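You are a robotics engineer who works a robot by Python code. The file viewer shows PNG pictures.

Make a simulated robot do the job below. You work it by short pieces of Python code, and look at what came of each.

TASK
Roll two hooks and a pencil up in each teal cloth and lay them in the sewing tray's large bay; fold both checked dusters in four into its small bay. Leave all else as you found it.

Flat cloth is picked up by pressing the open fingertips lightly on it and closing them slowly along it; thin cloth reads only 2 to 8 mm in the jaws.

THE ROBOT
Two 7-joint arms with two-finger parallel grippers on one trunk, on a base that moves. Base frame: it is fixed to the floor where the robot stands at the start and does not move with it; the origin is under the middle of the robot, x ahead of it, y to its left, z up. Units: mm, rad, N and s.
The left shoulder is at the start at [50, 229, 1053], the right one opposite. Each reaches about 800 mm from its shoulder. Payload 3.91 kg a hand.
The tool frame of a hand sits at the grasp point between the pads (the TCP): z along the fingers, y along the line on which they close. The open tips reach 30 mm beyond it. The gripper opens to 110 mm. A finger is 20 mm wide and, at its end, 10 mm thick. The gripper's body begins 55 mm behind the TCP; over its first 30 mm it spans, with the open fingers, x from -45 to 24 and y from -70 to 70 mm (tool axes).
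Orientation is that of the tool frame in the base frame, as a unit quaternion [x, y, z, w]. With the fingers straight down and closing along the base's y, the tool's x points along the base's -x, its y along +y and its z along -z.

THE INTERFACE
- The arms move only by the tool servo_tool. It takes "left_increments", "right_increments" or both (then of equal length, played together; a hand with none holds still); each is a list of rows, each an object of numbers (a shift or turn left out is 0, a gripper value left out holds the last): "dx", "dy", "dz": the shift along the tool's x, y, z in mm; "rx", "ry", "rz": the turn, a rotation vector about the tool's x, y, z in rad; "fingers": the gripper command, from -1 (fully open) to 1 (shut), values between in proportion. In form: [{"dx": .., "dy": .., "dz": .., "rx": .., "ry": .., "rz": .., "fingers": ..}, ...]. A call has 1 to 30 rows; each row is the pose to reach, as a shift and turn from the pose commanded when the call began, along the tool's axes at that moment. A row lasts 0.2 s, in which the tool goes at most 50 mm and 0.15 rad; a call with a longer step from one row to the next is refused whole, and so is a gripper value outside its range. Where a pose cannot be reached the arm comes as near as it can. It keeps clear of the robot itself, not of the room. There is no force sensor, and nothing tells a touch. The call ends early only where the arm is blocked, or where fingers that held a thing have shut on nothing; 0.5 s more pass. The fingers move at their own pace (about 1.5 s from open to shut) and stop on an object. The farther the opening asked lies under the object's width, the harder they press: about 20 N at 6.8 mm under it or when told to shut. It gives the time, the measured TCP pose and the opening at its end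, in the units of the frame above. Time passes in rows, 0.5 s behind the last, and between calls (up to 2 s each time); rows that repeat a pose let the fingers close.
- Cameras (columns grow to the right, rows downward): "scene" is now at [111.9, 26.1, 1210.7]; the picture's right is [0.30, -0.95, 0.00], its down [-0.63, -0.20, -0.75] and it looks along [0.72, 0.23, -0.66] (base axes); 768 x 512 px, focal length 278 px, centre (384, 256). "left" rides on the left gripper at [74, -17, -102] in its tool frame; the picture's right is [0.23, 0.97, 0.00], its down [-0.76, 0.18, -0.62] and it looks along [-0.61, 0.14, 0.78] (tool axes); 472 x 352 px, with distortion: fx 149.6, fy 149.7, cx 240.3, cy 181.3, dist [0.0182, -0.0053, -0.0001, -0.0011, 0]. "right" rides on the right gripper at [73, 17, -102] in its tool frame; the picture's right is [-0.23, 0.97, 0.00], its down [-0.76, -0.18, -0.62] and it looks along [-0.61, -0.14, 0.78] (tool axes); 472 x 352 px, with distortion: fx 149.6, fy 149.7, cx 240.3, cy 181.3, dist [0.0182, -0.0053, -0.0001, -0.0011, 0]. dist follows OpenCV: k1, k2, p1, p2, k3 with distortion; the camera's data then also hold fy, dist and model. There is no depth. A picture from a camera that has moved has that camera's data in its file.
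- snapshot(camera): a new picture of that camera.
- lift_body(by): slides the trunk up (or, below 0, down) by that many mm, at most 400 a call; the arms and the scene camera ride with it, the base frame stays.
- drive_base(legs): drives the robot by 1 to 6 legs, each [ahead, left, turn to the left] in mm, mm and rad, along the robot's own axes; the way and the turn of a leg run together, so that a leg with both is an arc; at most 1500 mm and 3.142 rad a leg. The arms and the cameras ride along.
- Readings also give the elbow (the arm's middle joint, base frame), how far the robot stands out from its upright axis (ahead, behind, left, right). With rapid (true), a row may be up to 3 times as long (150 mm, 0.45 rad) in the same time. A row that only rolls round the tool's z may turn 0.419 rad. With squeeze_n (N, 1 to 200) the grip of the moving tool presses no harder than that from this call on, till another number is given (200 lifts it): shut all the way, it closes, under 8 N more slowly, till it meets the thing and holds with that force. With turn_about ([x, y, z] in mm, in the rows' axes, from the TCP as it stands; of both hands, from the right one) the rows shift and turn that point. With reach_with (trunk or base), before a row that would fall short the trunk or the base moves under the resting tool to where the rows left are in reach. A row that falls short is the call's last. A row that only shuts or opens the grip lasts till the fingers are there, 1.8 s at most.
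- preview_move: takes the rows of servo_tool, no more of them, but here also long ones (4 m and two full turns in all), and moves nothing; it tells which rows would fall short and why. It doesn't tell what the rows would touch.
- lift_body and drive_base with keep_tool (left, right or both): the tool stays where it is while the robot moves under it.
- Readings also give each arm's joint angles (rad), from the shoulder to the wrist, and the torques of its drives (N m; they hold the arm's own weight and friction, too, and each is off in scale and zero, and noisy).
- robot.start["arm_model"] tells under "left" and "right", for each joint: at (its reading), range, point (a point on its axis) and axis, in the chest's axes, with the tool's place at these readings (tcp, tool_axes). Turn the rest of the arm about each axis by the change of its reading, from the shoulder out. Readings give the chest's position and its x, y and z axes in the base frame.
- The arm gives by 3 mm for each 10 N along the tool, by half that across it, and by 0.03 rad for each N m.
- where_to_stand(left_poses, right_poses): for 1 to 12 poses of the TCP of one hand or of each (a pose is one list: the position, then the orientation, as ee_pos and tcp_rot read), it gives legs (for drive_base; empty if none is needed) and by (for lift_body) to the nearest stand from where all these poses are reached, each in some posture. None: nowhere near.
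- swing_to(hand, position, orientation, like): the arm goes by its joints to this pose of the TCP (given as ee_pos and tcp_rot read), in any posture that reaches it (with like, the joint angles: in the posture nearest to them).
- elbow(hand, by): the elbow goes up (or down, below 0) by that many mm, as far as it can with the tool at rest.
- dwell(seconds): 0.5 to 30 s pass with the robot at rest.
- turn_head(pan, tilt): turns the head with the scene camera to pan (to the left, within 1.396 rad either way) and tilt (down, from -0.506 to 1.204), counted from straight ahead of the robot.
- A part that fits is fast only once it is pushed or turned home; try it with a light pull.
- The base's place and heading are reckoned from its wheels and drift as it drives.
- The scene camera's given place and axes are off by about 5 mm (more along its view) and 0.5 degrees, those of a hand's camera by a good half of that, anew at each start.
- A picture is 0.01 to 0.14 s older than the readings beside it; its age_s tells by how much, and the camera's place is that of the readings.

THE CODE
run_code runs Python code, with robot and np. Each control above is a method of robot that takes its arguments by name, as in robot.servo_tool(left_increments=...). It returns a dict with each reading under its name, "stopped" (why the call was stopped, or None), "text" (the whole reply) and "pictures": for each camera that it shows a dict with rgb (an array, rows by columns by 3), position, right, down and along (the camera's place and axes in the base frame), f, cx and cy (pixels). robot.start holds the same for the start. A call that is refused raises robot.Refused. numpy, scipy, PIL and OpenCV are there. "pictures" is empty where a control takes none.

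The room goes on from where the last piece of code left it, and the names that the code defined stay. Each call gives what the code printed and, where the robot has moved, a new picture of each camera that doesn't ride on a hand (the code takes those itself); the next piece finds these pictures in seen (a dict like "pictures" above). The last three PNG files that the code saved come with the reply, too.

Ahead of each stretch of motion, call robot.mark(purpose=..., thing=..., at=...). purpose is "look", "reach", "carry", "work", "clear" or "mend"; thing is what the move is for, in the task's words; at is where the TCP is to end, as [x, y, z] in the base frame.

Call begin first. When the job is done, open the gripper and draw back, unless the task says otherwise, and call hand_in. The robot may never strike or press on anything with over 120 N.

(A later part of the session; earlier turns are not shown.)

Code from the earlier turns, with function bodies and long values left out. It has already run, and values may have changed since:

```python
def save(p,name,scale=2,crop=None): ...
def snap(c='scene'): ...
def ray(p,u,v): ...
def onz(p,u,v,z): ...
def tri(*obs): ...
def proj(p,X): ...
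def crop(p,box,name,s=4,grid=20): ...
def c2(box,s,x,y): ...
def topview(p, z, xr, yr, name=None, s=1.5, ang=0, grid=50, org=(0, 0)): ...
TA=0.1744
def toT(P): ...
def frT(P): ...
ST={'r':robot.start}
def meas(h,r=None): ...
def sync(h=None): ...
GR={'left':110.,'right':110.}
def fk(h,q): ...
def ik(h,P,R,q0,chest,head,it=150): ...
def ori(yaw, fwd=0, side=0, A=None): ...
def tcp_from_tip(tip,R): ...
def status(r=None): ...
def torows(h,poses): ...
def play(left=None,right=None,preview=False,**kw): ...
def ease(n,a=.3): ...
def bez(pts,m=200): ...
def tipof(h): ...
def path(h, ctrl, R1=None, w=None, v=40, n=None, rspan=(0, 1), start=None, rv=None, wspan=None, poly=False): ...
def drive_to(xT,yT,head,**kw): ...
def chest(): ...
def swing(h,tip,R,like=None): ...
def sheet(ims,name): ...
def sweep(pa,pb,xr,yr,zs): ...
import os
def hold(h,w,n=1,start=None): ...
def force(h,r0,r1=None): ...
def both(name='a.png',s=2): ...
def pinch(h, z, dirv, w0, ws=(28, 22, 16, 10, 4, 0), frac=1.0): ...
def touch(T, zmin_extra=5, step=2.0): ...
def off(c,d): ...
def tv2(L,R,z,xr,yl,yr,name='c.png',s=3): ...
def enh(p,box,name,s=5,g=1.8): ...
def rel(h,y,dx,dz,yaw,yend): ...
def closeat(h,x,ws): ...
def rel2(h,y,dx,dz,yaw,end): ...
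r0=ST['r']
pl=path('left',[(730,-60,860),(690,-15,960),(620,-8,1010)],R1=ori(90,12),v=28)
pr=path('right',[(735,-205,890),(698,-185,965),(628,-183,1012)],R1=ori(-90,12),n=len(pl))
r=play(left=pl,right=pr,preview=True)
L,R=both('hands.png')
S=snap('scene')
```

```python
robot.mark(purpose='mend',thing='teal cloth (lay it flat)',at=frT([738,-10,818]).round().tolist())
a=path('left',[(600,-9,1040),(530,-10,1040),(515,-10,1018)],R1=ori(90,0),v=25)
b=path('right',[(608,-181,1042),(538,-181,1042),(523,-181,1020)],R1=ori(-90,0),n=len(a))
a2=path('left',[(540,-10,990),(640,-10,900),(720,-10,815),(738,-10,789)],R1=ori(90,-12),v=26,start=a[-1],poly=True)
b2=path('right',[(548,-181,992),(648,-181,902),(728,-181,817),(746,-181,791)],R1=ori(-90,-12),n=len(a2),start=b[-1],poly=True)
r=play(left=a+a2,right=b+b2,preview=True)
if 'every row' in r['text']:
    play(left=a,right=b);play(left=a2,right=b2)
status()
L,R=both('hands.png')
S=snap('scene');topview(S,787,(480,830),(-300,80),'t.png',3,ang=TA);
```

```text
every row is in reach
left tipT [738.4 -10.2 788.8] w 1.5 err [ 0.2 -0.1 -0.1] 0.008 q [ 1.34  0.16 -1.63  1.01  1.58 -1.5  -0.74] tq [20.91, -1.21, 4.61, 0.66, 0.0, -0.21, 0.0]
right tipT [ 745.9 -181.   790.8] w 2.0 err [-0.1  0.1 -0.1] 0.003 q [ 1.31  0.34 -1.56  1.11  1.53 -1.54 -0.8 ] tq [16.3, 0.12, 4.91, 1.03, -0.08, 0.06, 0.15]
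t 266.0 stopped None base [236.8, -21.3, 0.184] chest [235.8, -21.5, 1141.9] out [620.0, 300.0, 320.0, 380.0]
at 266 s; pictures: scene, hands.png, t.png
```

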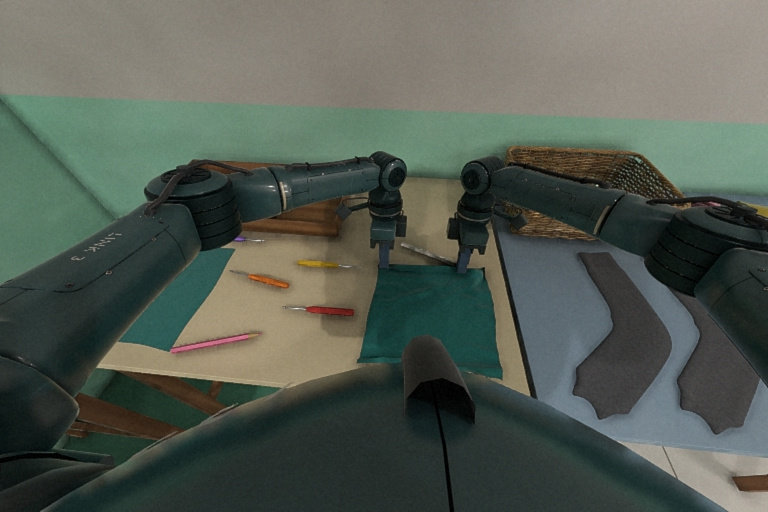

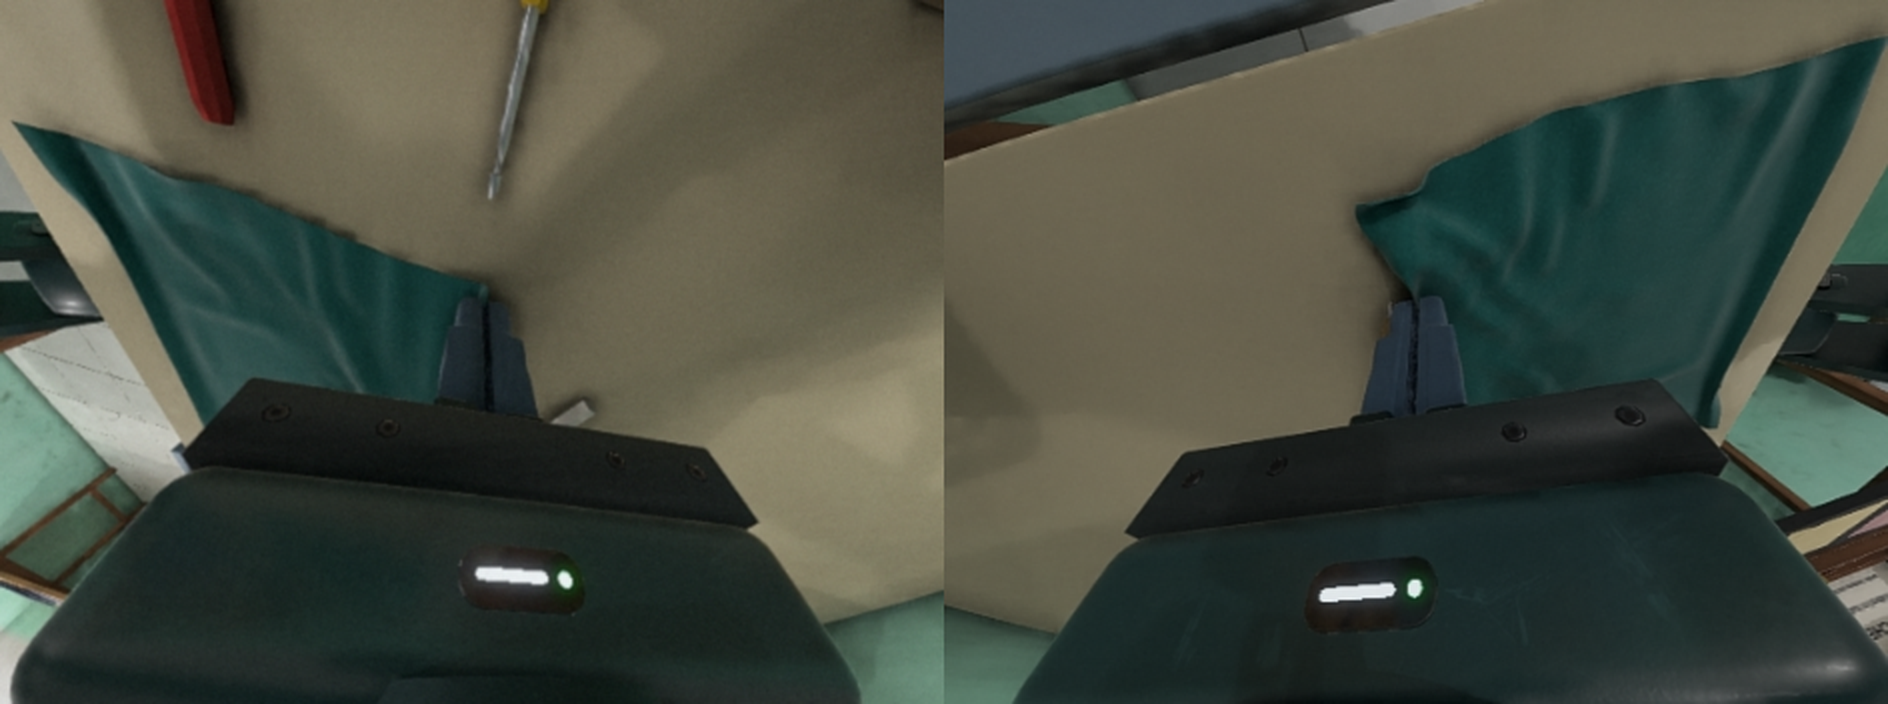

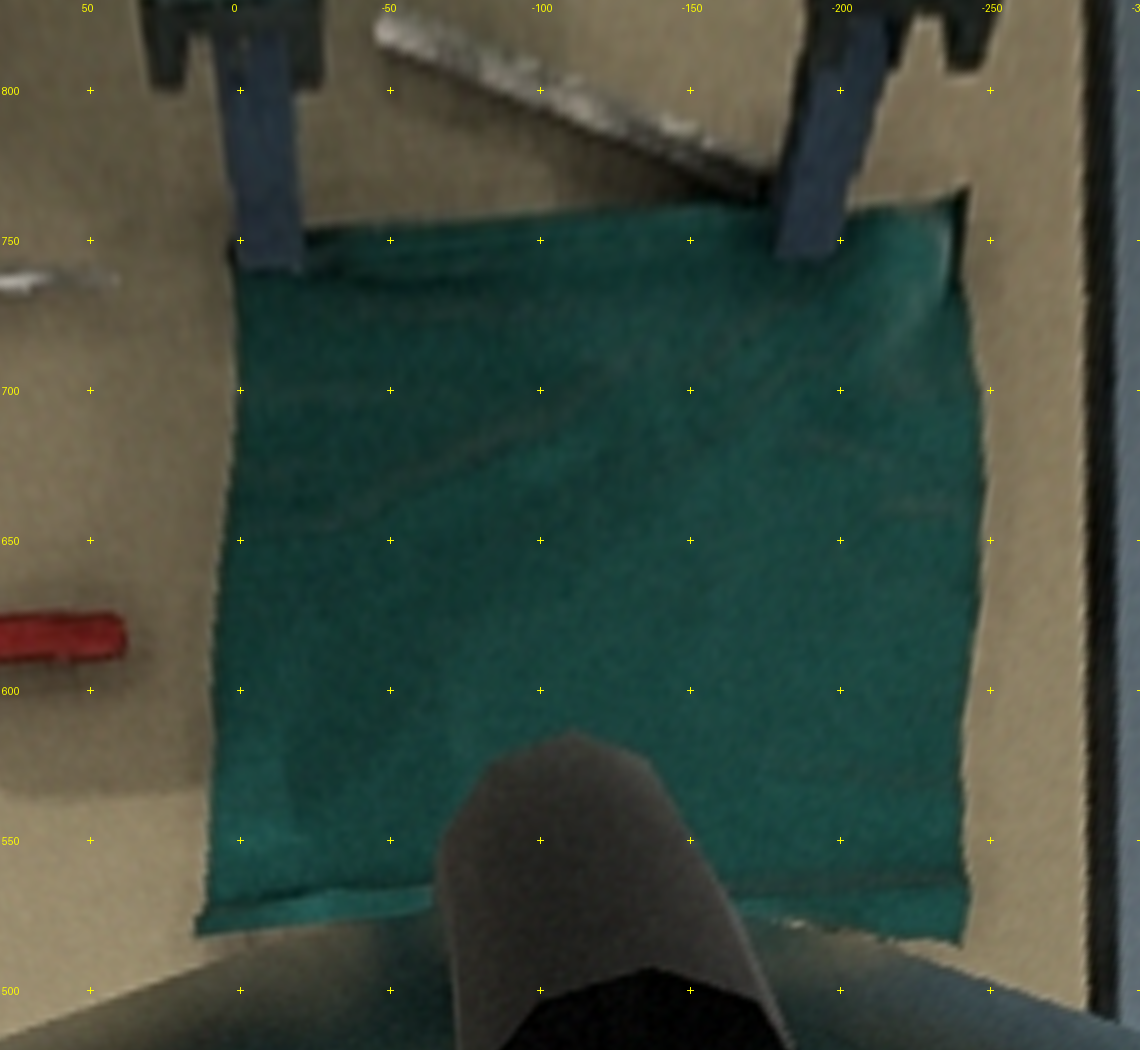

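```python
robot.mark(purpose='reach',thing='yellow hook, white pencil',at=frT([730,150,815]).round().tolist())
a=path('left',[(736,-7,788)],w=13,wspan=(0,1),n=2);b=path('right',[(742,-180,791)],w=13,wspan=(0,1),n=2)
a+=path('left',[(736,-7,850),(730,130,860),(730,150,828)],R1=ori(90),w=28,wspan=(.2,.8),start=a[-1],v=34)
b+=path('right',[(742,-180,850),(775,-160,855),(782,-143,830)],R1=ori(-108.5),w=26,wspan=(.2,.8),start=b[-1],n=len(a)-2)
play(left=a,right=b)
status()
L,R=both('hands.png')
topview(L,791,(660,800),(20,230),'c1.png',4,ang=TA,grid=20);topview(R,792,(660,840),(-270,-60),'c2.png',4,ang=TA,grid=20);sheet(['c1.png','c2.png'],'c.png');os.remove('c1.png');os.remove('c2.png')
S=snap('scene');topview(S,787,(480,830),(-300,220),'t.png',3,ang=TA);
```

```text
left tipT [729.7 150.1 827.8] w 28.5 err [-0.5  0.2 -0.2] 0.004 q [ 1.4   0.72 -1.62  1.56  1.44 -1.4  -0.73] tq [19.33, 0.4, 6.06, 1.41, -0.02, -0.08, 0.08]
right tipT [ 781.7 -143.4  829.2] w 26.0 err [-0.3 -0.5 -0.8] 0.005 q [ 1.38  0.3  -1.56  1.17  1.42 -1.46 -0.36] tq [16.52, -1.0, 5.89, 0.55, -0.1, 0.34, -0.01]
t 268.4 stopped None base [236.8, -21.3, 0.184] chest [235.8, -21.7, 1141.8] out [610.0, 300.0, 480.0, 370.0]
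at 268 s; pictures: scene, hands.png, c.png, t.png
```

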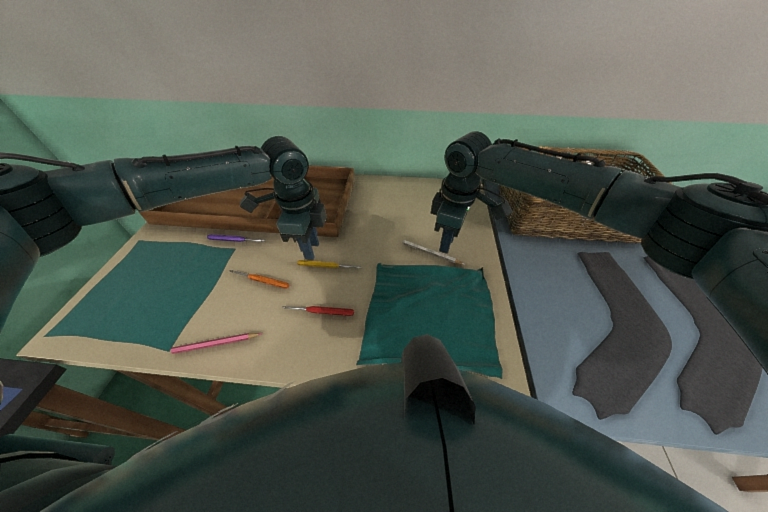

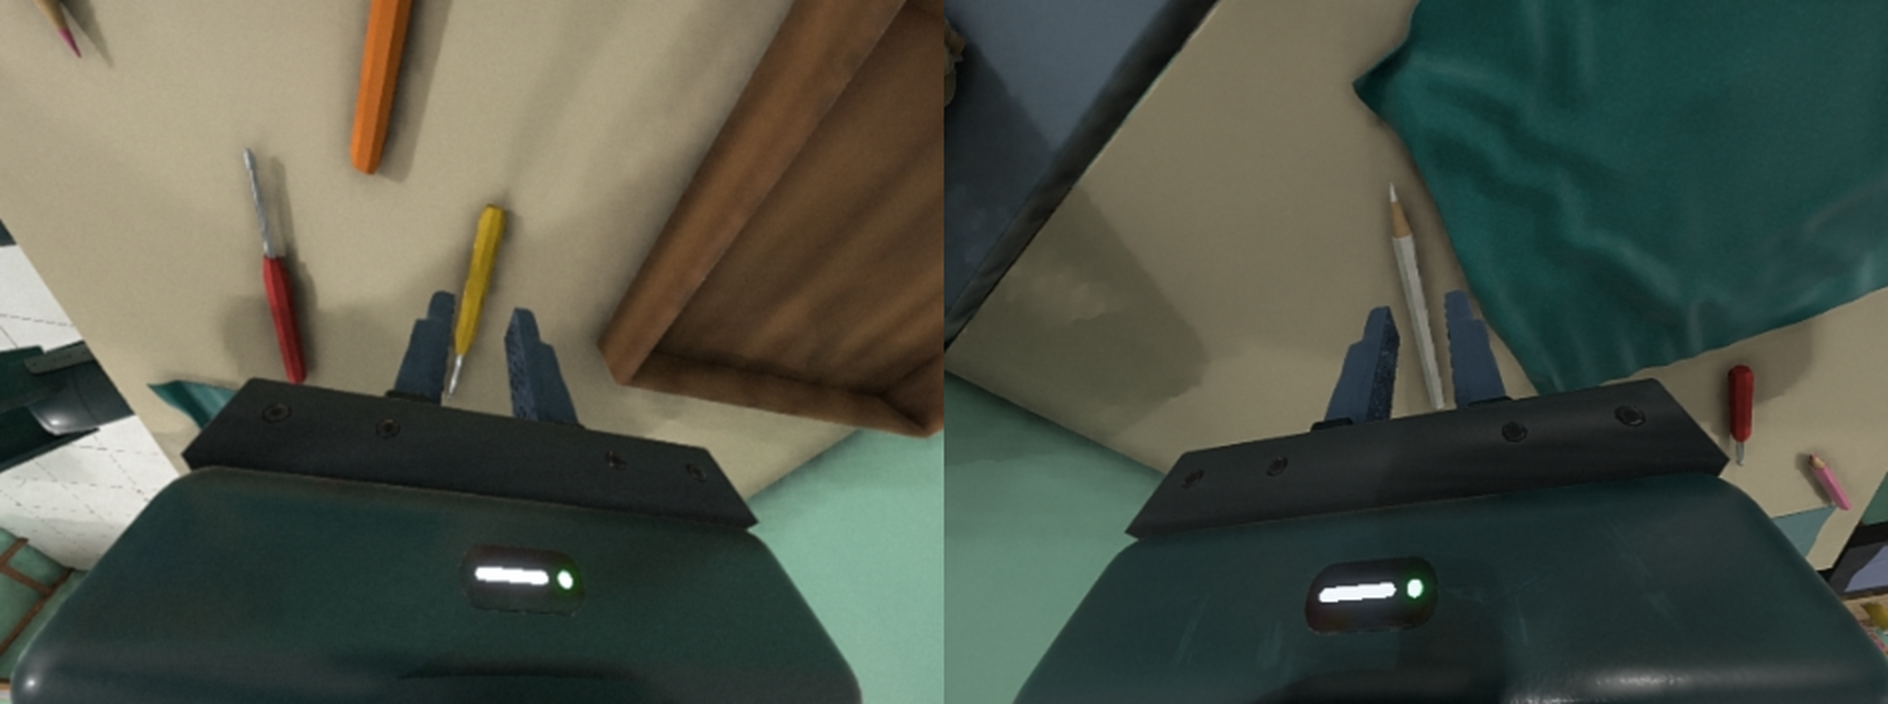

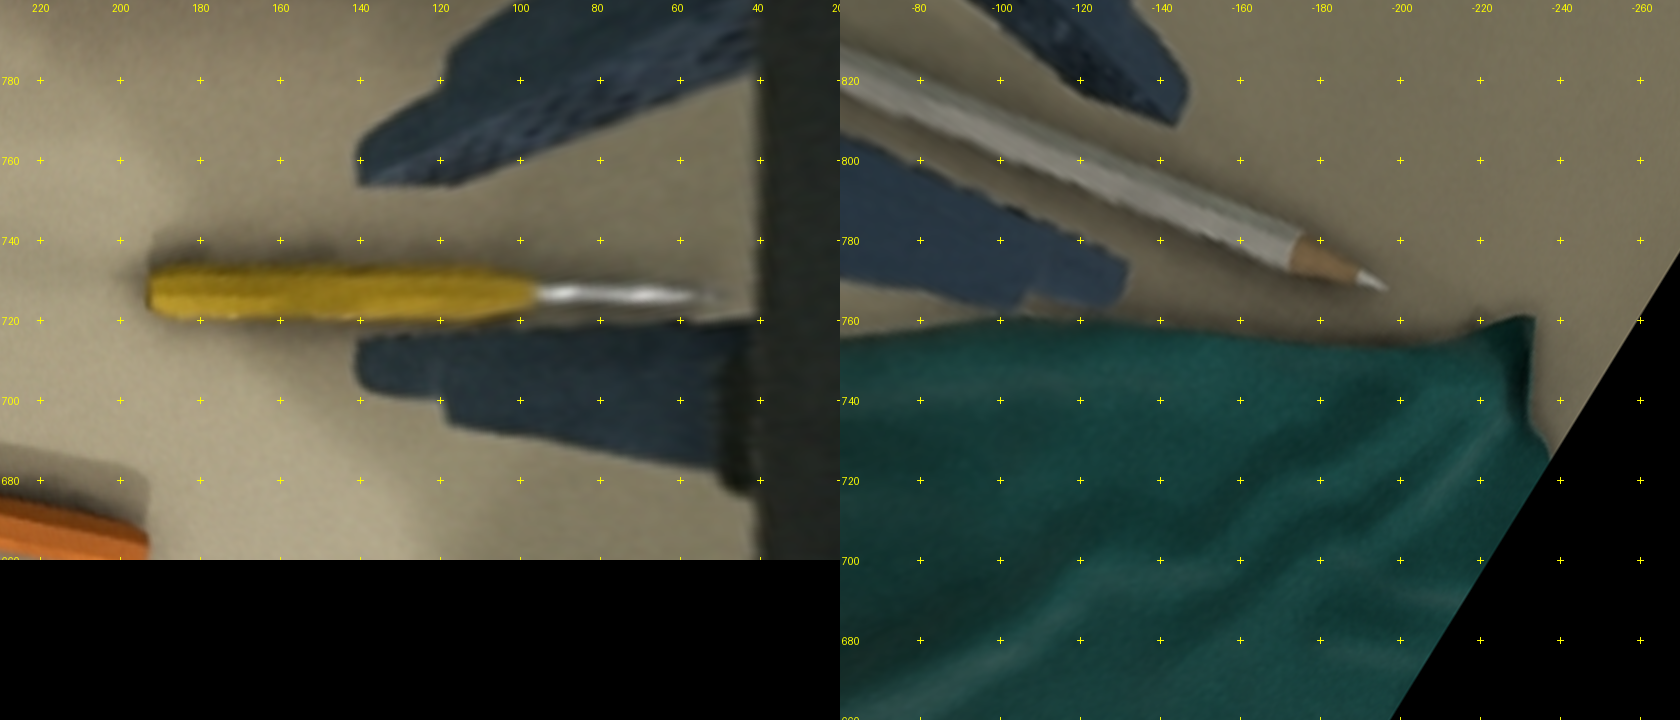

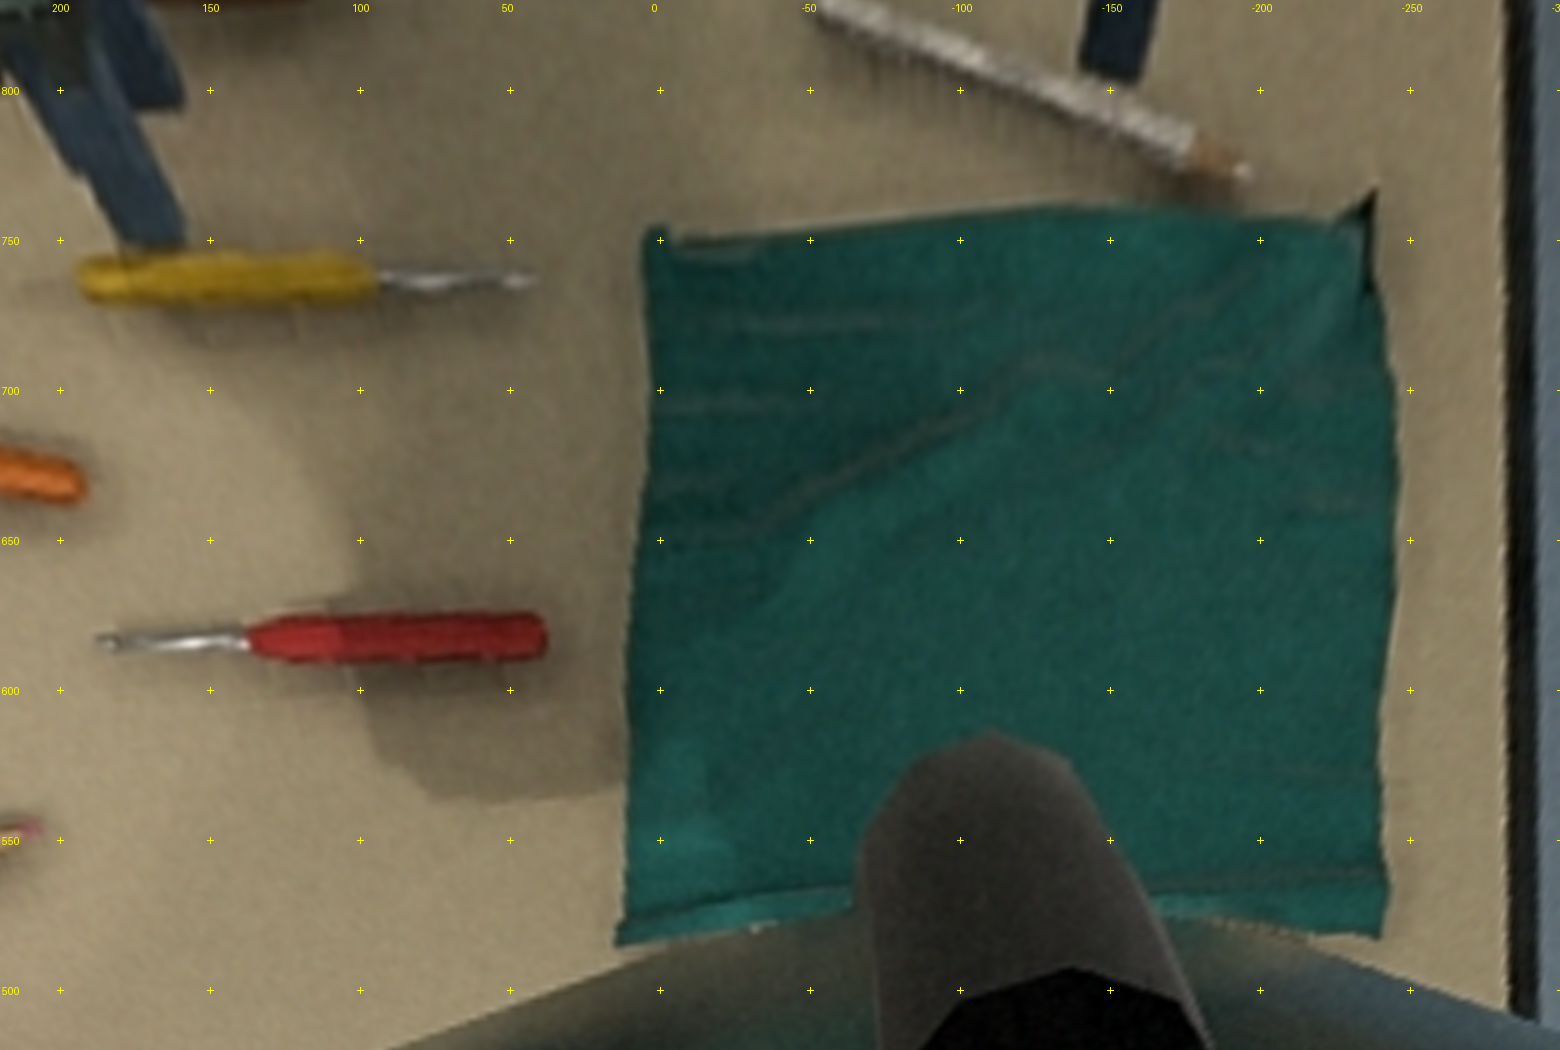

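```python
a=path('left',[(727.3,150,810),(727.3,150,783)],w=24,n=5);b=path('right',[(792.3,-135,815),(792.3,-135,784.5)],R1=ori(-111),w=24,n=5)
play(left=a,right=b)
play(left=hold('left',4,1),right=hold('right',2,1),squeeze_n=10)
status()
robot.mark(purpose='carry',thing='yellow hook',at=frT([686,-89,816]).round().tolist())
a=path('left',[(727,150,850),(690,-60,860),(686,-89,835),(686,-89,786)],v=32)
b=path('right',[(792,-135,850),(760,-250,862),(725,-280,855)],R1=ori(-90),n=len(a)-3)
if 9<ST['r']['left_grip_width']<16 and 6<ST['r']['right_grip_width']<14:
    play(left=a,right=b)
    robot.mark(purpose='reach',thing='red hook',at=frT([610,110,813]).round().tolist())
    a=hold('left',19,1)
    a+=path('left',[(686,-89,850),(620,90,860),(610,110,826)],w=26,wspan=(.3,.8),start=a[-1],v=36)
    play(left=a)
status()
L=snap('left');topview(L,791,(560,680),(20,220),'c1.png',5,ang=TA,grid=20)
S=snap('scene');topview(S,793,(560,790),(-300,60),'t.png',4,ang=TA,grid=20);
```

```text
left tipT [727.6 149.4 782.8] w 13.2 err [ 0.2 -0.5 -0.2] 0.004 q [ 1.34  0.7  -1.67  1.51  1.4  -1.31 -0.73] tq [18.72, 0.63, 5.67, 1.14, -0.04, -0.02, 0.04]
right tipT [ 792.  -135.7  784. ] w 11.2 err [-0.2 -0.6 -0.5] 0.006 q [ 1.31  0.22 -1.58  1.01  1.38 -1.39 -0.39] tq [16.54, -0.91, 5.25, 0.82, -0.06, 0.31, 0.05]
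t 270.9 stopped None base [236.8, -21.3, 0.184] chest [236.1, -21.6, 1143.2] out [620.0, 300.0, 480.0, 340.0]
left tipT [610.1 110.3 825.8] w 26.2 err [-0.   0.3 -0.2] 0.003 q [ 1.4   0.83 -1.7   2.05  1.34 -1.4  -0.33] tq [15.75, 0.0, 5.85, 1.78, 0.03, -0.07, 0.08]
right tipT [ 724.6 -280.2  854.8] w 11.2 err [-0.2 -0.1 -0.2] 0.007 q [ 1.4   0.77 -1.54  1.61  1.45 -1.49 -0.72] tq [13.97, -0.4, 6.6, 0.29, -0.06, 0.27, 0.07]
t 276.4 stopped None base [236.8, -21.3, 0.184] chest [236.0, -21.8, 1142.2] out [550.0, 300.0, 510.0, 500.0]
at 276 s; pictures: scene, c1.png, t.png
```

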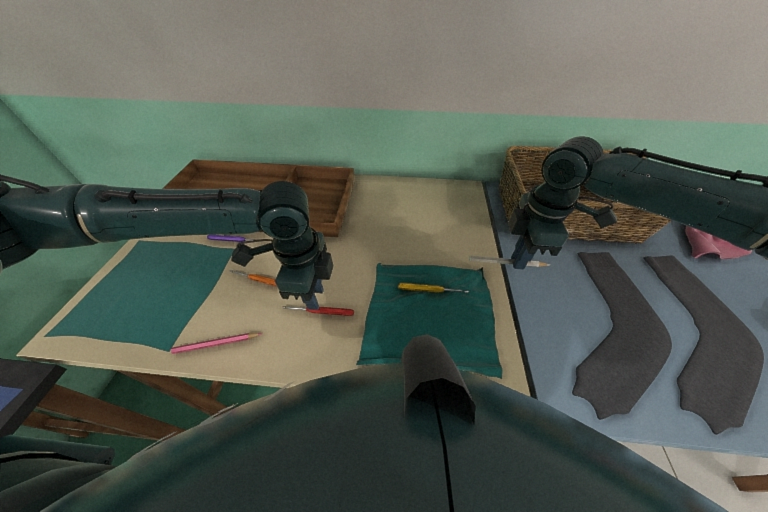

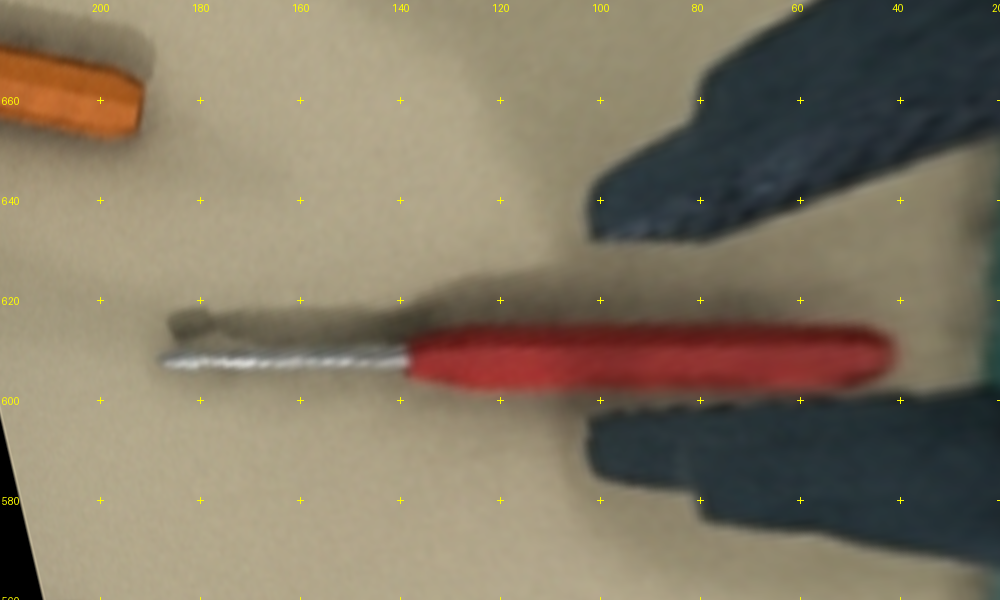

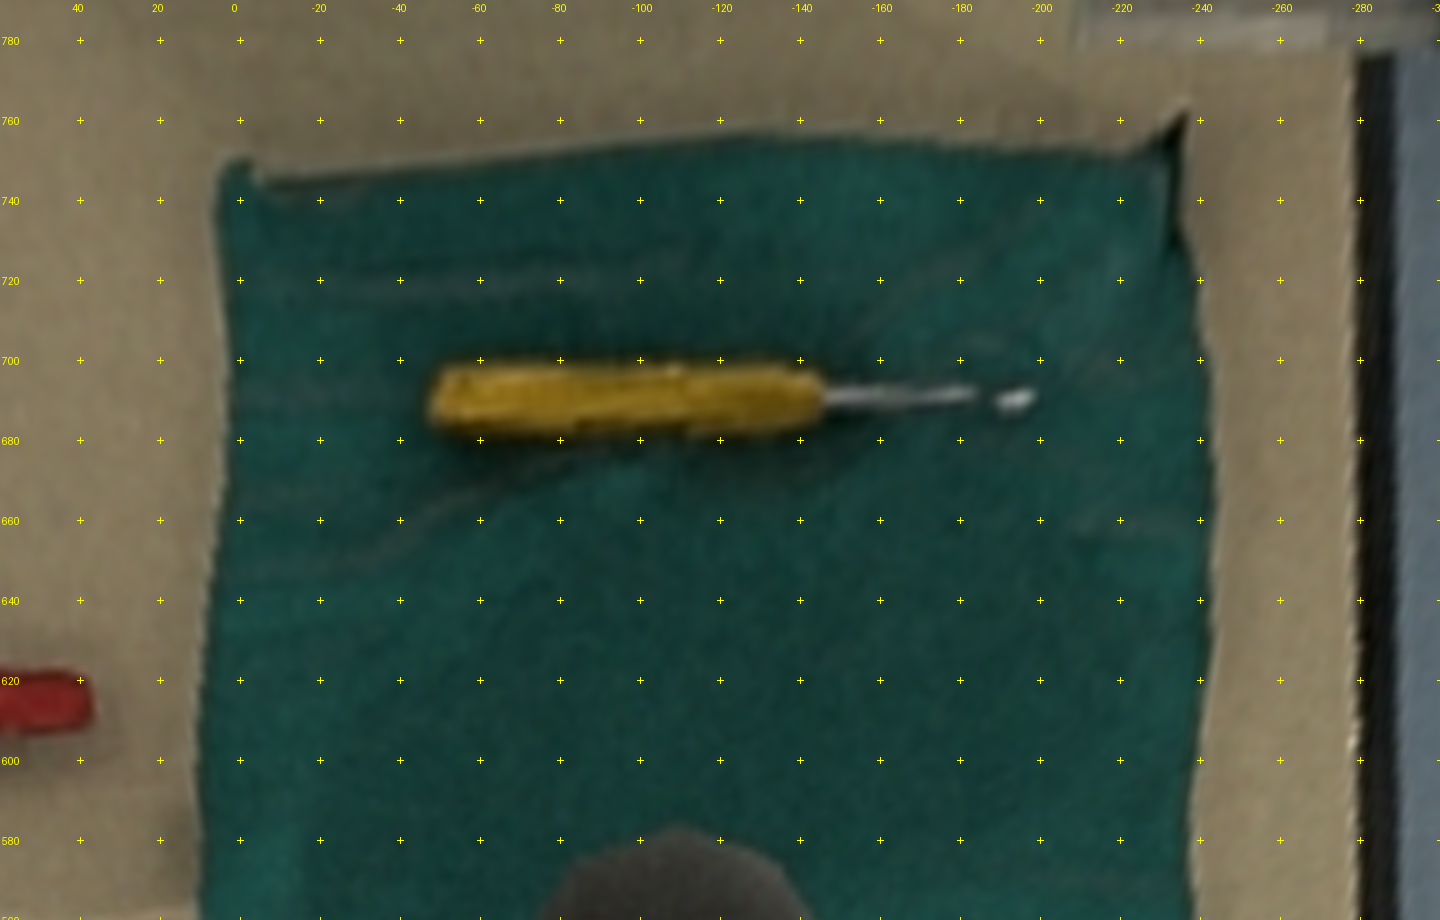

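```python
play(left=path('left',[(608.5,110,810),(608.5,110,783)],w=24,n=5))
play(left=hold('left',4,1),squeeze_n=10)
print(ST['r']['left_grip_width'])
if 9<ST['r']['left_grip_width']<16:
    robot.mark(purpose='carry',thing='red hook',at=frT([659,-124,816]).round().tolist())
    play(left=path('left',[(610,110,850),(650,-100,860),(659,-124,835),(659,-124,786)],v=32))
    robot.mark(purpose='carry',thing='white pencil',at=frT([679,-130,832]).round().tolist())
    a=hold('left',18,1)
    a+=path('left',[(659,-124,850),(700,-10,860),(735,30,845)],w=26,wspan=(.3,.8),start=a[-1],v=36)
    b=hold('right',GR['right'],4)
    b+=path('right',[(690,-150,860),(679,-130,822)],start=b[-1],v=30)
    play(left=a,right=b)
status()
L,R=both('hands.png');topview(R,795,(630,780),(-260,-40),'c1.png',6,ang=TA,grid=20)
S=snap('scene');topview(S,793,(560,790),(-300,60),'t.png',4,ang=TA,grid=20);
```

```text
13.2
left tipT [735.   30.3 844.6] w 26.2 err [-0.   0.2 -0.4] 0.004 q [ 1.43  0.42 -1.61  1.45  1.45 -1.46 -0.54] tq [20.57, -0.13, 5.84, 1.29, -0.01, 0.03, 0.2]
right tipT [ 678.9 -130.   821.3] w 11.2 err [ 0.1 -0.  -0.7] 0.008 q [ 1.34  0.44 -1.59  1.65  1.36 -1.47 -0.34] tq [14.22, -0.67, 6.49, 1.35, -0.05, 0.38, -0.02]
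t 284.6 stopped None base [236.8, -21.3, 0.184] chest [236.0, -21.8, 1143.0] out [560.0, 300.0, 400.0, 400.0]
at 285 s; pictures: scene, hands.png, c1.png, t.png
```

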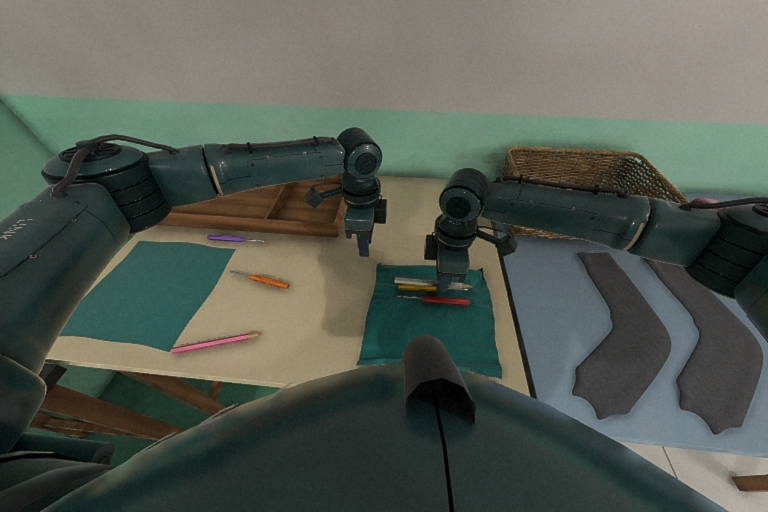

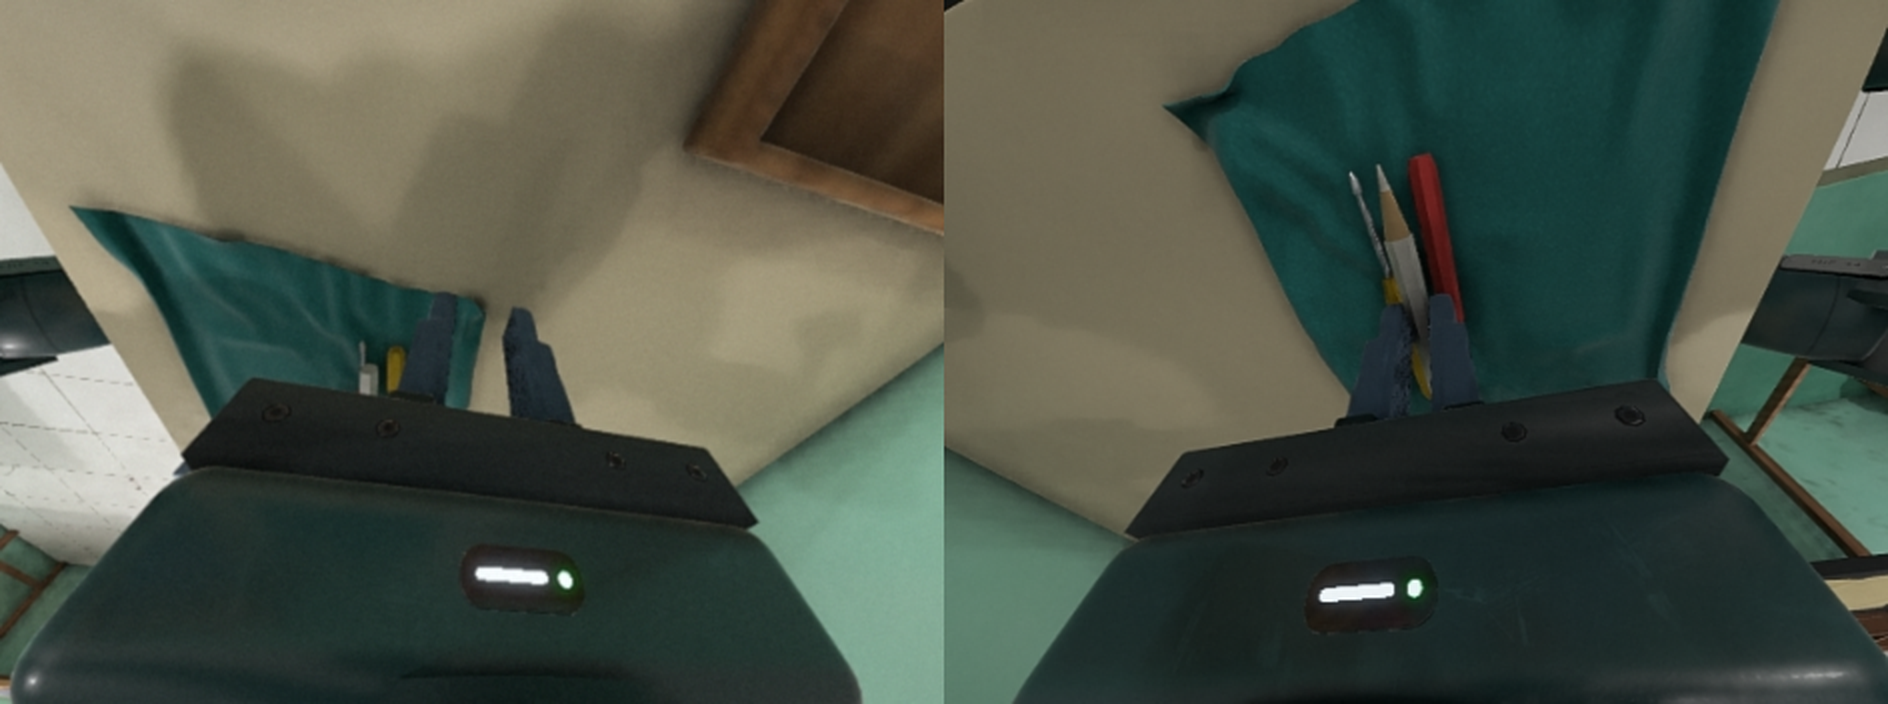

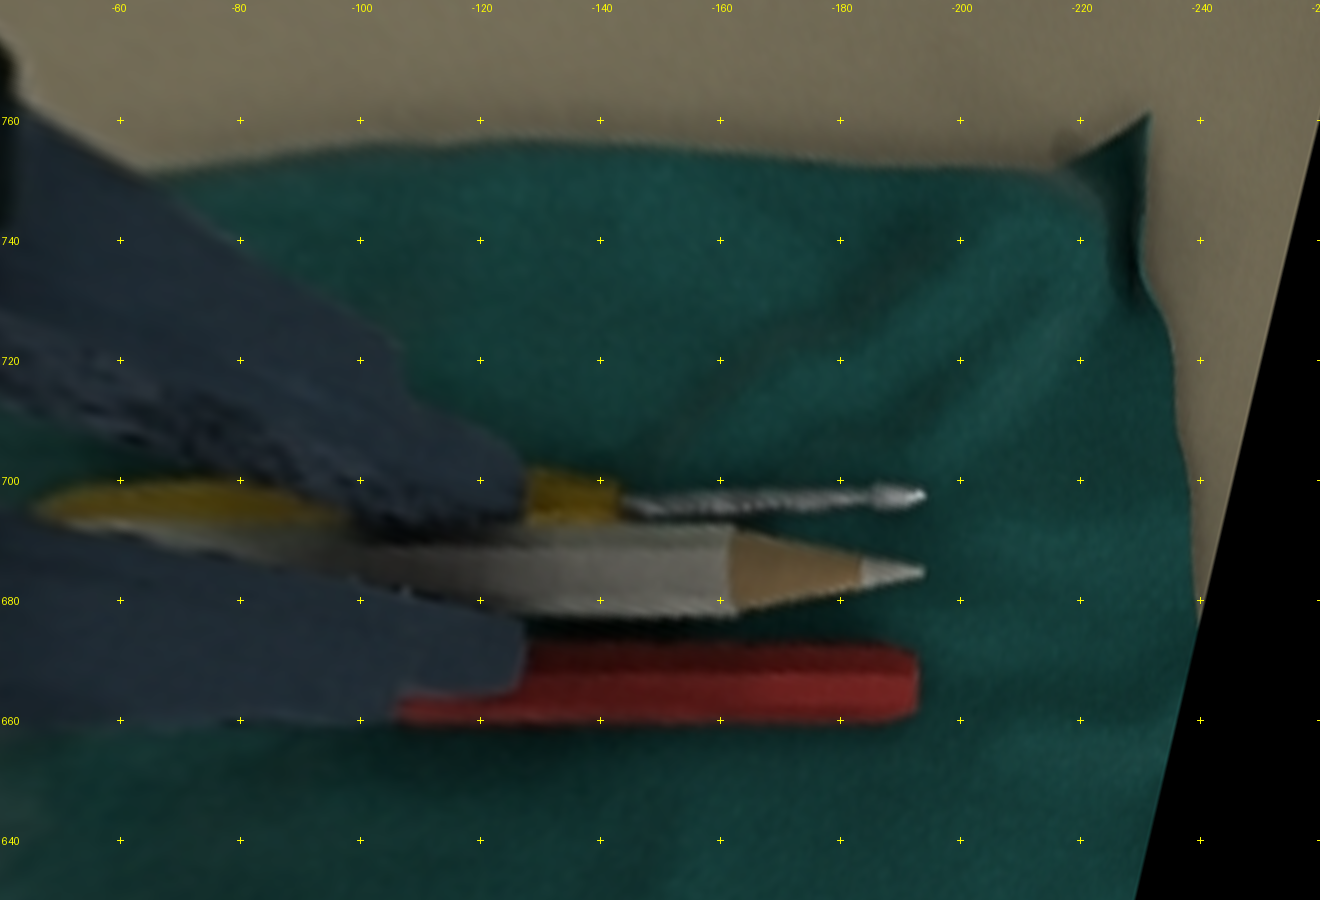

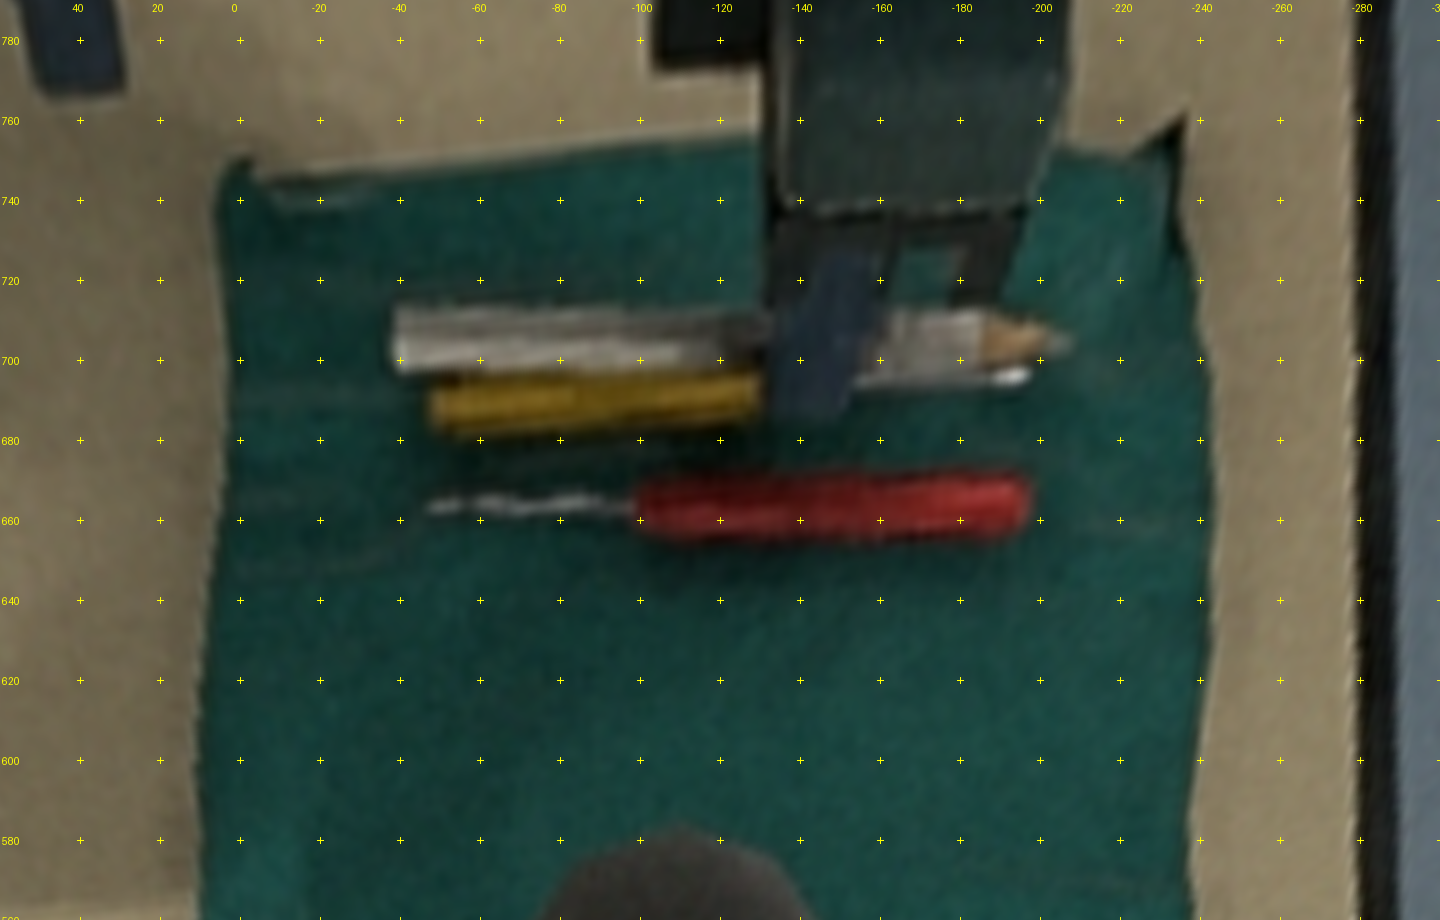

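```python
play(right=path('right',[(680,-130,799.5)],n=3))
robot.mark(purpose='reach',thing='teal cloth (far edge)',at=frT([740,-20,808]).round().tolist())
b=hold('right',20,2)
b+=path('right',[(680,-130,840),(740,-200,850),(750,-207,822)],w=26,start=b[-1],v=28)
a=hold('left',26,4);a+=path('left',[(738,-20,845),(738,-20,820)],start=a[-1],n=len(b)-4)
play(left=a,right=b,squeeze_n=200)
status()
L,R=both('hands.png');tv2(L,R,787,(630,780),(-110,30),(-270,-130),'c.png',5)
S=snap('scene');topview(S,793,(560,790),(-300,60),'t.png',4,ang=TA,grid=20);
```

```text
left tipT [737.8 -20.4 819.9] w 26.2 err [-0.3 -0.5 -0.1] 0.004 q [ 1.38  0.26 -1.62  1.31  1.42 -1.43 -0.51] tq [19.7, -0.21, 5.78, 0.86, -0.08, 0.07, 0.01]
right tipT [ 749.6 -207.2  821.6] w 26.2 err [-0.5 -0.2 -0.4] 0.004 q [ 1.36  0.53 -1.57  1.43  1.4  -1.44 -0.66] tq [15.41, -0.18, 6.57, 1.07, -0.1, 0.39, 0.11]
t 287.9 stopped None base [236.8, -21.3, 0.184] chest [235.9, -21.8, 1142.5] out [570.0, 300.0, 350.0, 430.0]
at 288 s; pictures: scene, hands.png, c.png, t.png
```

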